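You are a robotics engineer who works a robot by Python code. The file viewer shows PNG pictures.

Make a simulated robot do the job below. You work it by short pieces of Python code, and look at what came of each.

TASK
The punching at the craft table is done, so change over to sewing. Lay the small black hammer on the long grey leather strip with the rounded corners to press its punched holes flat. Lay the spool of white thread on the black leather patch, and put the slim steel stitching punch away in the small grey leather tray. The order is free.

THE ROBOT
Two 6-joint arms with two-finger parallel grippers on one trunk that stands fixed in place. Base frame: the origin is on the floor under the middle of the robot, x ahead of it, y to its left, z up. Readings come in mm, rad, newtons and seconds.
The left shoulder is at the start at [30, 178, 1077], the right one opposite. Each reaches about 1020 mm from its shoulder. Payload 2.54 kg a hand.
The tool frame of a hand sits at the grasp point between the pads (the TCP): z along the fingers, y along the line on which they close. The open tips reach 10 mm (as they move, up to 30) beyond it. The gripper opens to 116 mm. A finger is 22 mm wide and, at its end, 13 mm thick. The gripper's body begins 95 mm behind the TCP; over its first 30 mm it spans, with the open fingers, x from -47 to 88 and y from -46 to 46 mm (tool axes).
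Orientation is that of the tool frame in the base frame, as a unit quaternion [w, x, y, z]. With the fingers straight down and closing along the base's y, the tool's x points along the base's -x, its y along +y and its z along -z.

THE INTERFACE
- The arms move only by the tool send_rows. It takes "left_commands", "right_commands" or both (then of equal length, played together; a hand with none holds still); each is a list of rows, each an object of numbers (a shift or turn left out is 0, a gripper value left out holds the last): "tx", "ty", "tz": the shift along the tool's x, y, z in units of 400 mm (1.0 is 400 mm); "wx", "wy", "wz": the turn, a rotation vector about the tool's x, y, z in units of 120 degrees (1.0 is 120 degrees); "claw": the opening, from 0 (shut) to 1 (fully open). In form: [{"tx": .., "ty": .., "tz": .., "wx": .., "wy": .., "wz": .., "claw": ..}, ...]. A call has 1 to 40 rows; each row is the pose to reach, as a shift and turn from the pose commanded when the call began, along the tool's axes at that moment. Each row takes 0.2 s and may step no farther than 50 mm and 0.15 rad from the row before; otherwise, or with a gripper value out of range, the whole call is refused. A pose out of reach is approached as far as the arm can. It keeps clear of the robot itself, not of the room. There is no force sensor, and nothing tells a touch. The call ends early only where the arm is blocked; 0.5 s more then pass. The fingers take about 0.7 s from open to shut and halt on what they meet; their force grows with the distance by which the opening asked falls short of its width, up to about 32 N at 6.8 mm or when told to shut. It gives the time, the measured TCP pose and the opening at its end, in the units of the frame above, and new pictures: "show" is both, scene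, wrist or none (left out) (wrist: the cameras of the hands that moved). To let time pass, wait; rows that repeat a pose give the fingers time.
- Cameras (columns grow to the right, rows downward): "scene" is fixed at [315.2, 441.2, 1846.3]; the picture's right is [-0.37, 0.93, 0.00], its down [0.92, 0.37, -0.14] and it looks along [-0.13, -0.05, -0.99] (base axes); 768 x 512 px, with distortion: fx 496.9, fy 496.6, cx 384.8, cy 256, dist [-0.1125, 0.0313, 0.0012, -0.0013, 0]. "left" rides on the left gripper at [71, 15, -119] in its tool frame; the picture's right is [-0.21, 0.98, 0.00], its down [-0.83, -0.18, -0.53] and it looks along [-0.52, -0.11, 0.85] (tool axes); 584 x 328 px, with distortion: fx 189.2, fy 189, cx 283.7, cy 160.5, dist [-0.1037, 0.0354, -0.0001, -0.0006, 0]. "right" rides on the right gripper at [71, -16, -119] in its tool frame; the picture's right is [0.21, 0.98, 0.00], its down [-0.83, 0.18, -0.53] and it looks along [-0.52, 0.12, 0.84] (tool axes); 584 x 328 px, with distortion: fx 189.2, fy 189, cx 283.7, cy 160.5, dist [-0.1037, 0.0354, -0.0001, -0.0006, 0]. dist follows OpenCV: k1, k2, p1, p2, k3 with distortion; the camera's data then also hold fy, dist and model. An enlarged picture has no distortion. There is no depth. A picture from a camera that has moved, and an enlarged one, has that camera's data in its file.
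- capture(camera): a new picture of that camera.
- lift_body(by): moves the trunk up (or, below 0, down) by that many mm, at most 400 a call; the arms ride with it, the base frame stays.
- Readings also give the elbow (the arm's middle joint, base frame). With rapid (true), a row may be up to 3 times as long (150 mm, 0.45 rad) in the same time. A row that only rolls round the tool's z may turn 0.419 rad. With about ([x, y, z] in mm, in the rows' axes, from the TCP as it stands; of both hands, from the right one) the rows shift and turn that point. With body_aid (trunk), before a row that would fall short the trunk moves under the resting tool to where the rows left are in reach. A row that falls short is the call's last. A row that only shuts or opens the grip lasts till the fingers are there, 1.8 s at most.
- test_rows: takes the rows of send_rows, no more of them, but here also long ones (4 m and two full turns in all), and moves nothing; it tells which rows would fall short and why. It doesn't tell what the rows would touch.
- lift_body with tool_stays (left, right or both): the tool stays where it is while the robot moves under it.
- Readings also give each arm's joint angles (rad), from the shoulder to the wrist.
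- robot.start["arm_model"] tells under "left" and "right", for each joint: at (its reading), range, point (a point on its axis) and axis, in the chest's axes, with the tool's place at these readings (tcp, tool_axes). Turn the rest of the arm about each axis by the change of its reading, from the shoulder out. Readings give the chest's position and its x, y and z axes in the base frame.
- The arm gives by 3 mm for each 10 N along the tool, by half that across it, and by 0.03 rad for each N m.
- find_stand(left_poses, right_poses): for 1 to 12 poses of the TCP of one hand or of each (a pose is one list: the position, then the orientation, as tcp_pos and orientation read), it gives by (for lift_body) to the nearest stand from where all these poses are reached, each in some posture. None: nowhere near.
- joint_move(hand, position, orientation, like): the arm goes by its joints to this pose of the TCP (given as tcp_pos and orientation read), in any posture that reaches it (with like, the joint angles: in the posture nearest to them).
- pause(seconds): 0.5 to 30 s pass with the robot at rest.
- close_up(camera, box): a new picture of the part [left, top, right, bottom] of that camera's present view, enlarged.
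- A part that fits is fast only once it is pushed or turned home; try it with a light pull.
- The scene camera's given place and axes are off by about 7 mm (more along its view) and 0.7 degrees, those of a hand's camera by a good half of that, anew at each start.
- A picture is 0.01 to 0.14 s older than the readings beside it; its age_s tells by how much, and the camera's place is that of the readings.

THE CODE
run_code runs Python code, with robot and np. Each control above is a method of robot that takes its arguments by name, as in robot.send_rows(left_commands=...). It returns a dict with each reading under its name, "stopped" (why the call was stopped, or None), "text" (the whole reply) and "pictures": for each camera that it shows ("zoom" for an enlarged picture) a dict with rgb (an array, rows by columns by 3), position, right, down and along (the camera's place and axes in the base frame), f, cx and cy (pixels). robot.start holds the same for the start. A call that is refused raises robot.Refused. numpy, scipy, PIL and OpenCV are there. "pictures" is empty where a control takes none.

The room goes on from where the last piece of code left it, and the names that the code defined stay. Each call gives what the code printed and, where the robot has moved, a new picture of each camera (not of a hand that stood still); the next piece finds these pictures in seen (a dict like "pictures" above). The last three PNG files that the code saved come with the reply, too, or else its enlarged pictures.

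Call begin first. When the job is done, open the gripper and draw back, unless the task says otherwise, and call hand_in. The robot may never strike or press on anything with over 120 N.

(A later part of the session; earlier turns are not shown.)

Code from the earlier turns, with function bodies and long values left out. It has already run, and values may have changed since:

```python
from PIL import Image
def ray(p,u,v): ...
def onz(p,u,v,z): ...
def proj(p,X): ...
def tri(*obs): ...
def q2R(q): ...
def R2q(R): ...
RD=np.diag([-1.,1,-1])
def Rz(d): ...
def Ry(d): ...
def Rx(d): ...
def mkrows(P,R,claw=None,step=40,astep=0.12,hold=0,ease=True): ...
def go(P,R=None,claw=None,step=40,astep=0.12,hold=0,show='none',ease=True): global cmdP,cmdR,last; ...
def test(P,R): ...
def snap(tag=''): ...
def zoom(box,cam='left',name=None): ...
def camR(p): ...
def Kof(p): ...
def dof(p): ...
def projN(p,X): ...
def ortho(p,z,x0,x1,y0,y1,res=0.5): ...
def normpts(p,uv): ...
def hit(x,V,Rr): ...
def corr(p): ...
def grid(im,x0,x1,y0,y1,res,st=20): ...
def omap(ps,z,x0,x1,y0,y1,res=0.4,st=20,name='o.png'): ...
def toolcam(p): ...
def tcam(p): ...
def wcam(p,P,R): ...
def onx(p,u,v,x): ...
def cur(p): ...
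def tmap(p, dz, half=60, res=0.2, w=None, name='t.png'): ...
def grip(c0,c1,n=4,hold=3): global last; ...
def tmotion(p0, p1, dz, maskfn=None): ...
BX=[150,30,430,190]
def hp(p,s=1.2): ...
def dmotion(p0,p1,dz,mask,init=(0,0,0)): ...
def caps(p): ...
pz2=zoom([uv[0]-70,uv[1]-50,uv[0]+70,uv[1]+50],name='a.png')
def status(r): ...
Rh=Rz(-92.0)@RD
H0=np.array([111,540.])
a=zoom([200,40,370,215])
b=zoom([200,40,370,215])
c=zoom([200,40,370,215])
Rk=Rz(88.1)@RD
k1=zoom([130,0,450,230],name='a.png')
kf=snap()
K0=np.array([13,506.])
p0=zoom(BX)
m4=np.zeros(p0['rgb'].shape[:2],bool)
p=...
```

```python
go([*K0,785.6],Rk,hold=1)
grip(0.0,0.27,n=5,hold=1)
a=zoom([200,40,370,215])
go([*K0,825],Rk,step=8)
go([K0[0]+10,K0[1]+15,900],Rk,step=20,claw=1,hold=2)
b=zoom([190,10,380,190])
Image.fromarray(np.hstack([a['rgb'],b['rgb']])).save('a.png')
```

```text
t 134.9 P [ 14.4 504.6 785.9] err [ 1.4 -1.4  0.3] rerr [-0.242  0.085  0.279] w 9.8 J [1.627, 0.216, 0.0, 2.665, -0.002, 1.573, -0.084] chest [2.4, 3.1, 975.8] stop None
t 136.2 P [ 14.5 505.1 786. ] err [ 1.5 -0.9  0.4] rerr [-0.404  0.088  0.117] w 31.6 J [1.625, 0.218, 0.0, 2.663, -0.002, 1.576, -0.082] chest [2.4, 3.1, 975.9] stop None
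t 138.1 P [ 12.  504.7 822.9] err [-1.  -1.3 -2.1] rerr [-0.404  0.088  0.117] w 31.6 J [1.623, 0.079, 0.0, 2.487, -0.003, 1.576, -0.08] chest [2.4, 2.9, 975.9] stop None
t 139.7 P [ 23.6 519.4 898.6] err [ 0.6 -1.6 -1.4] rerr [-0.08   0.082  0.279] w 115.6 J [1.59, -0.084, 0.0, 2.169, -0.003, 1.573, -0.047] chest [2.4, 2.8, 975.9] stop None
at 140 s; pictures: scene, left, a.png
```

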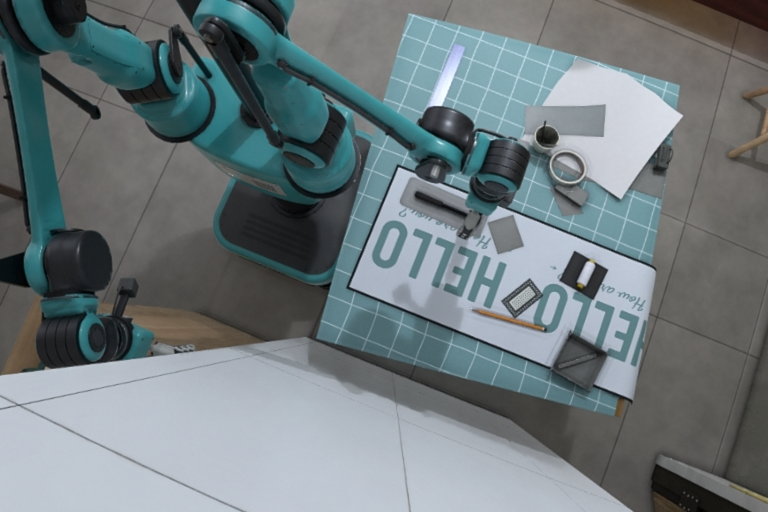

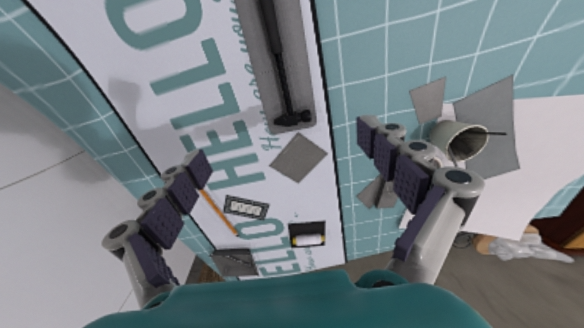

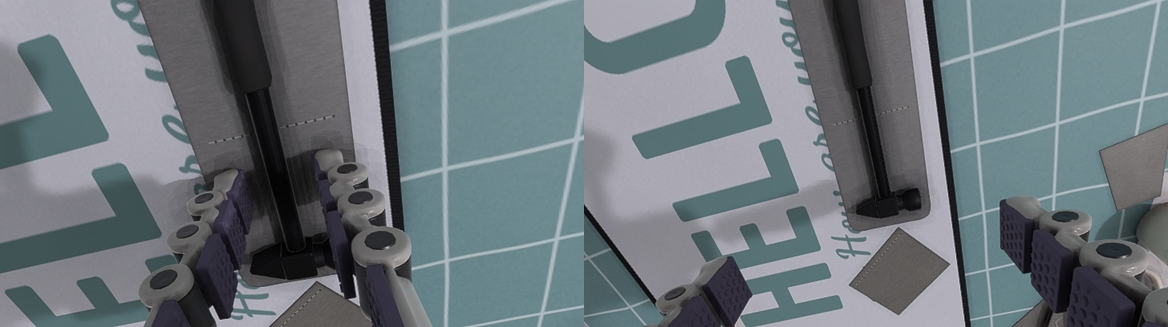

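```python
go([30,560,960],Rk,step=20)
go([20,570,1050],RD,step=25,hold=1)
last=robot.pause(seconds=4)
a=zoom([380,160,560,290],'scene',name='a.png')
b=zoom([500,240,660,400],'scene',name='b.png')
c=zoom([170,20,460,170],name='c.png')
```

```text
t 141.4 P [ 31.2 557.9 959.6] err [ 1.2 -2.1 -0.4] rerr [-0.08   0.082  0.279] w 115.6 J [1.571, -0.065, 0.0, 1.958, -0.003, 1.573, -0.028] chest [2.4, 2.9, 975.9] stop None
t 144.7 P [  20.5  568.5 1050.3] err [ 0.5 -1.5  0.3] rerr [0.    0.115 0.344] w 115.6 J [1.599, -0.101, 0.0, 1.669, -0.002, 1.571, -1.592] chest [2.4, 2.9, 975.9] stop None
at 149 s; pictures: scene, left, a.png, b.png, c.png
```

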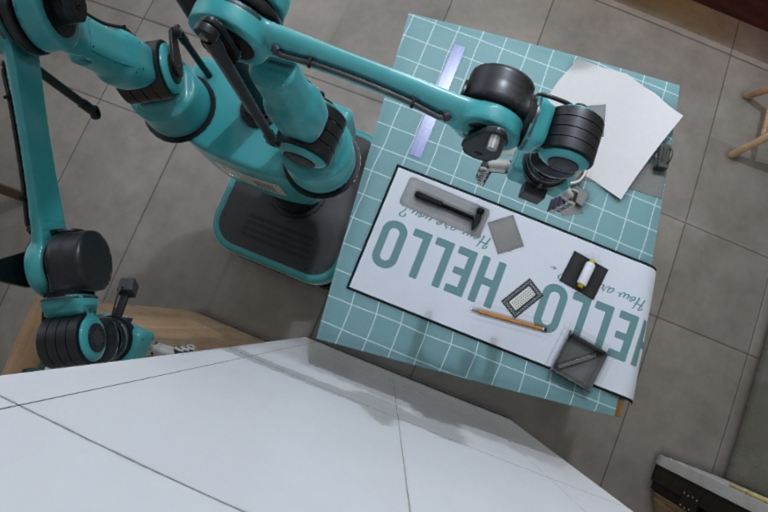

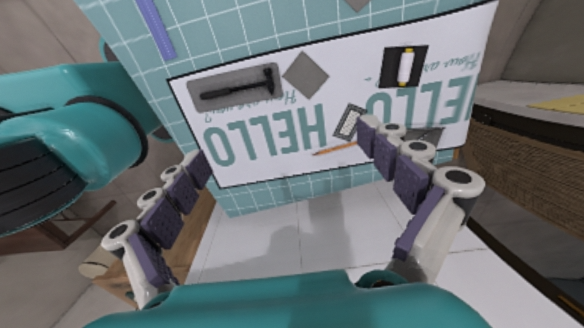

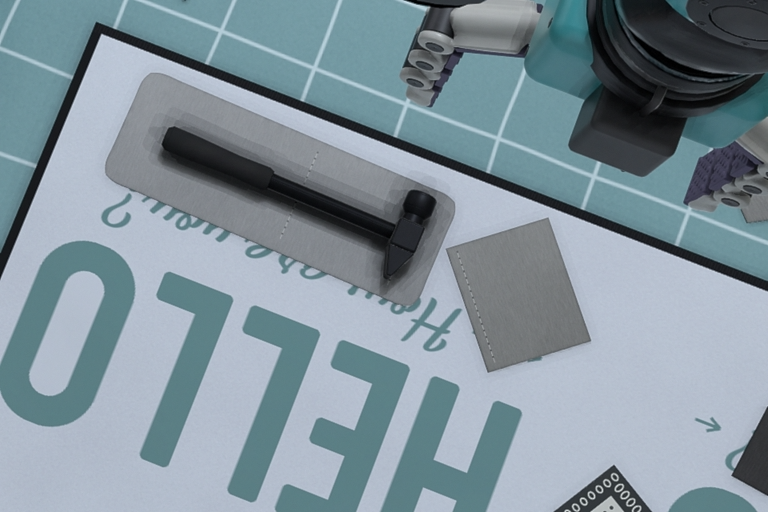

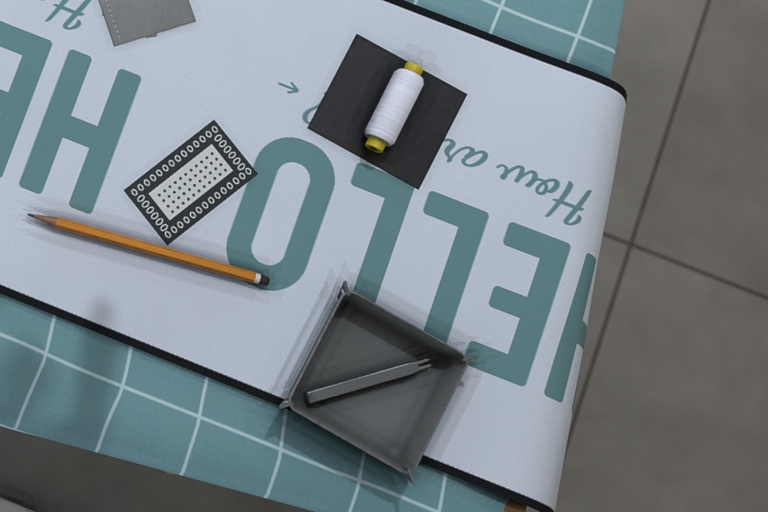

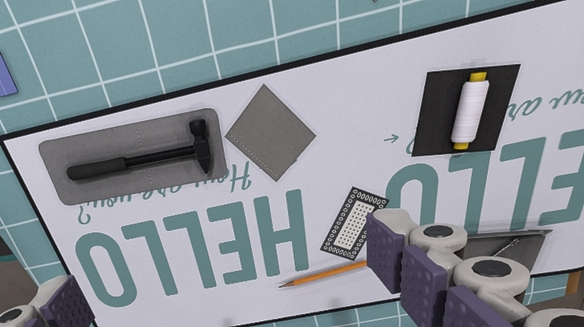

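```python
for nm,p,cs,pc in [('t=66',pz2,[(271,86),(312,257)],[(151,89),(397,30)]),('t=149',c,[(479,76),(461,146)],[(427,71),(521,64)])]:
    w=cur(p);print(nm,[onz(w,*u,766.5) for u in cs],[onz(w,*u,755) for u in pc])
s0=zoom([555,245,615,305],'scene');last=robot.pause(seconds=10);s1=zoom([555,245,615,305],'scene')
def cen(p):
    r=p['rgb'].astype(float);y=((r[...,0]+r[...,1])/2-r[...,2])>45;v,u=np.nonzero(y);return u.mean(),v.mean()
print(cen(s0),cen(s1),s0['f'])
```

```text
t=66 [array([  8.702, 823.49 , 766.5  ]), array([ 72.887, 815.237, 766.5  ])] [array([ -4.119, 780.969, 755.   ]), array([  8.415, 870.121, 755.   ])]
t=149 [array([  9.225, 823.865, 766.5  ]), array([ 71.932, 815.097, 766.5  ])] [array([ -4.629, 779.699, 755.   ]), array([  8.916, 869.425, 755.   ])]
(np.float64(384.2942155638785), np.float64(256.40449438202245)) (np.float64(384.1160862354892), np.float64(256.73880597014926)) 4130.0
at 159 s; pictures: scene, 260_zoom.png, 262_zoom.png
```

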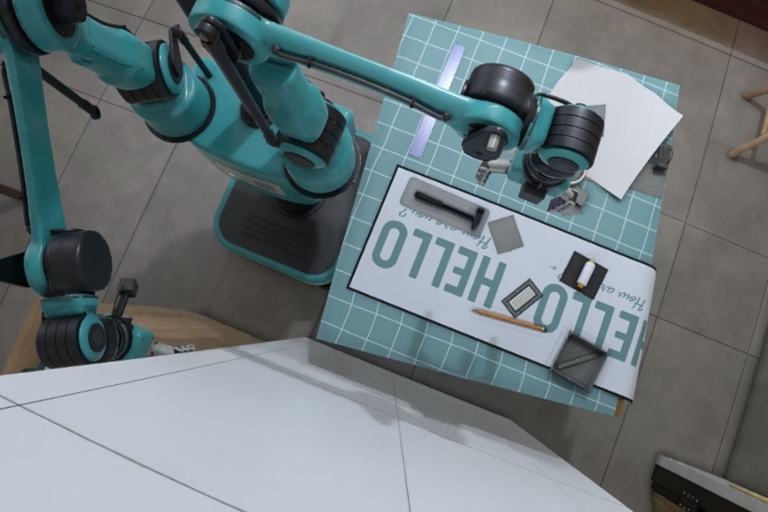

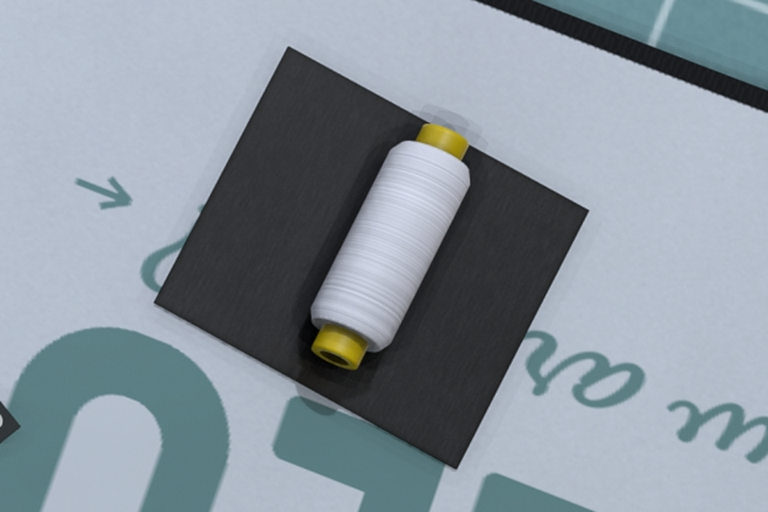

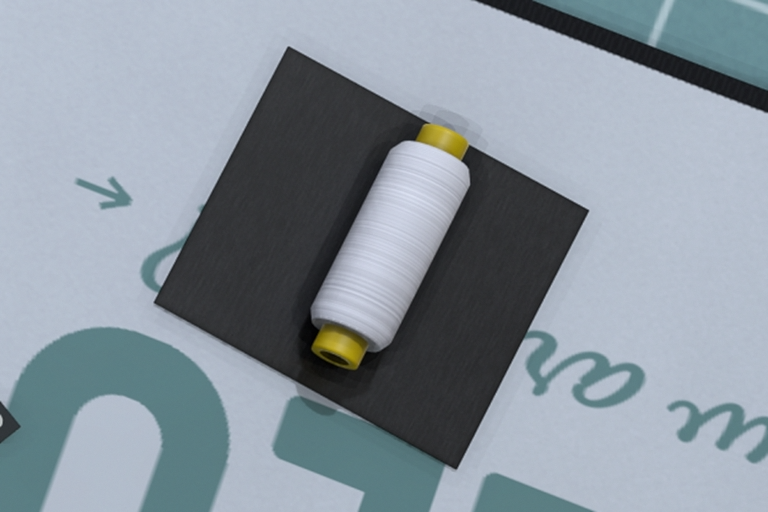

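Request:
hand_in()

```text
Handed in.
```

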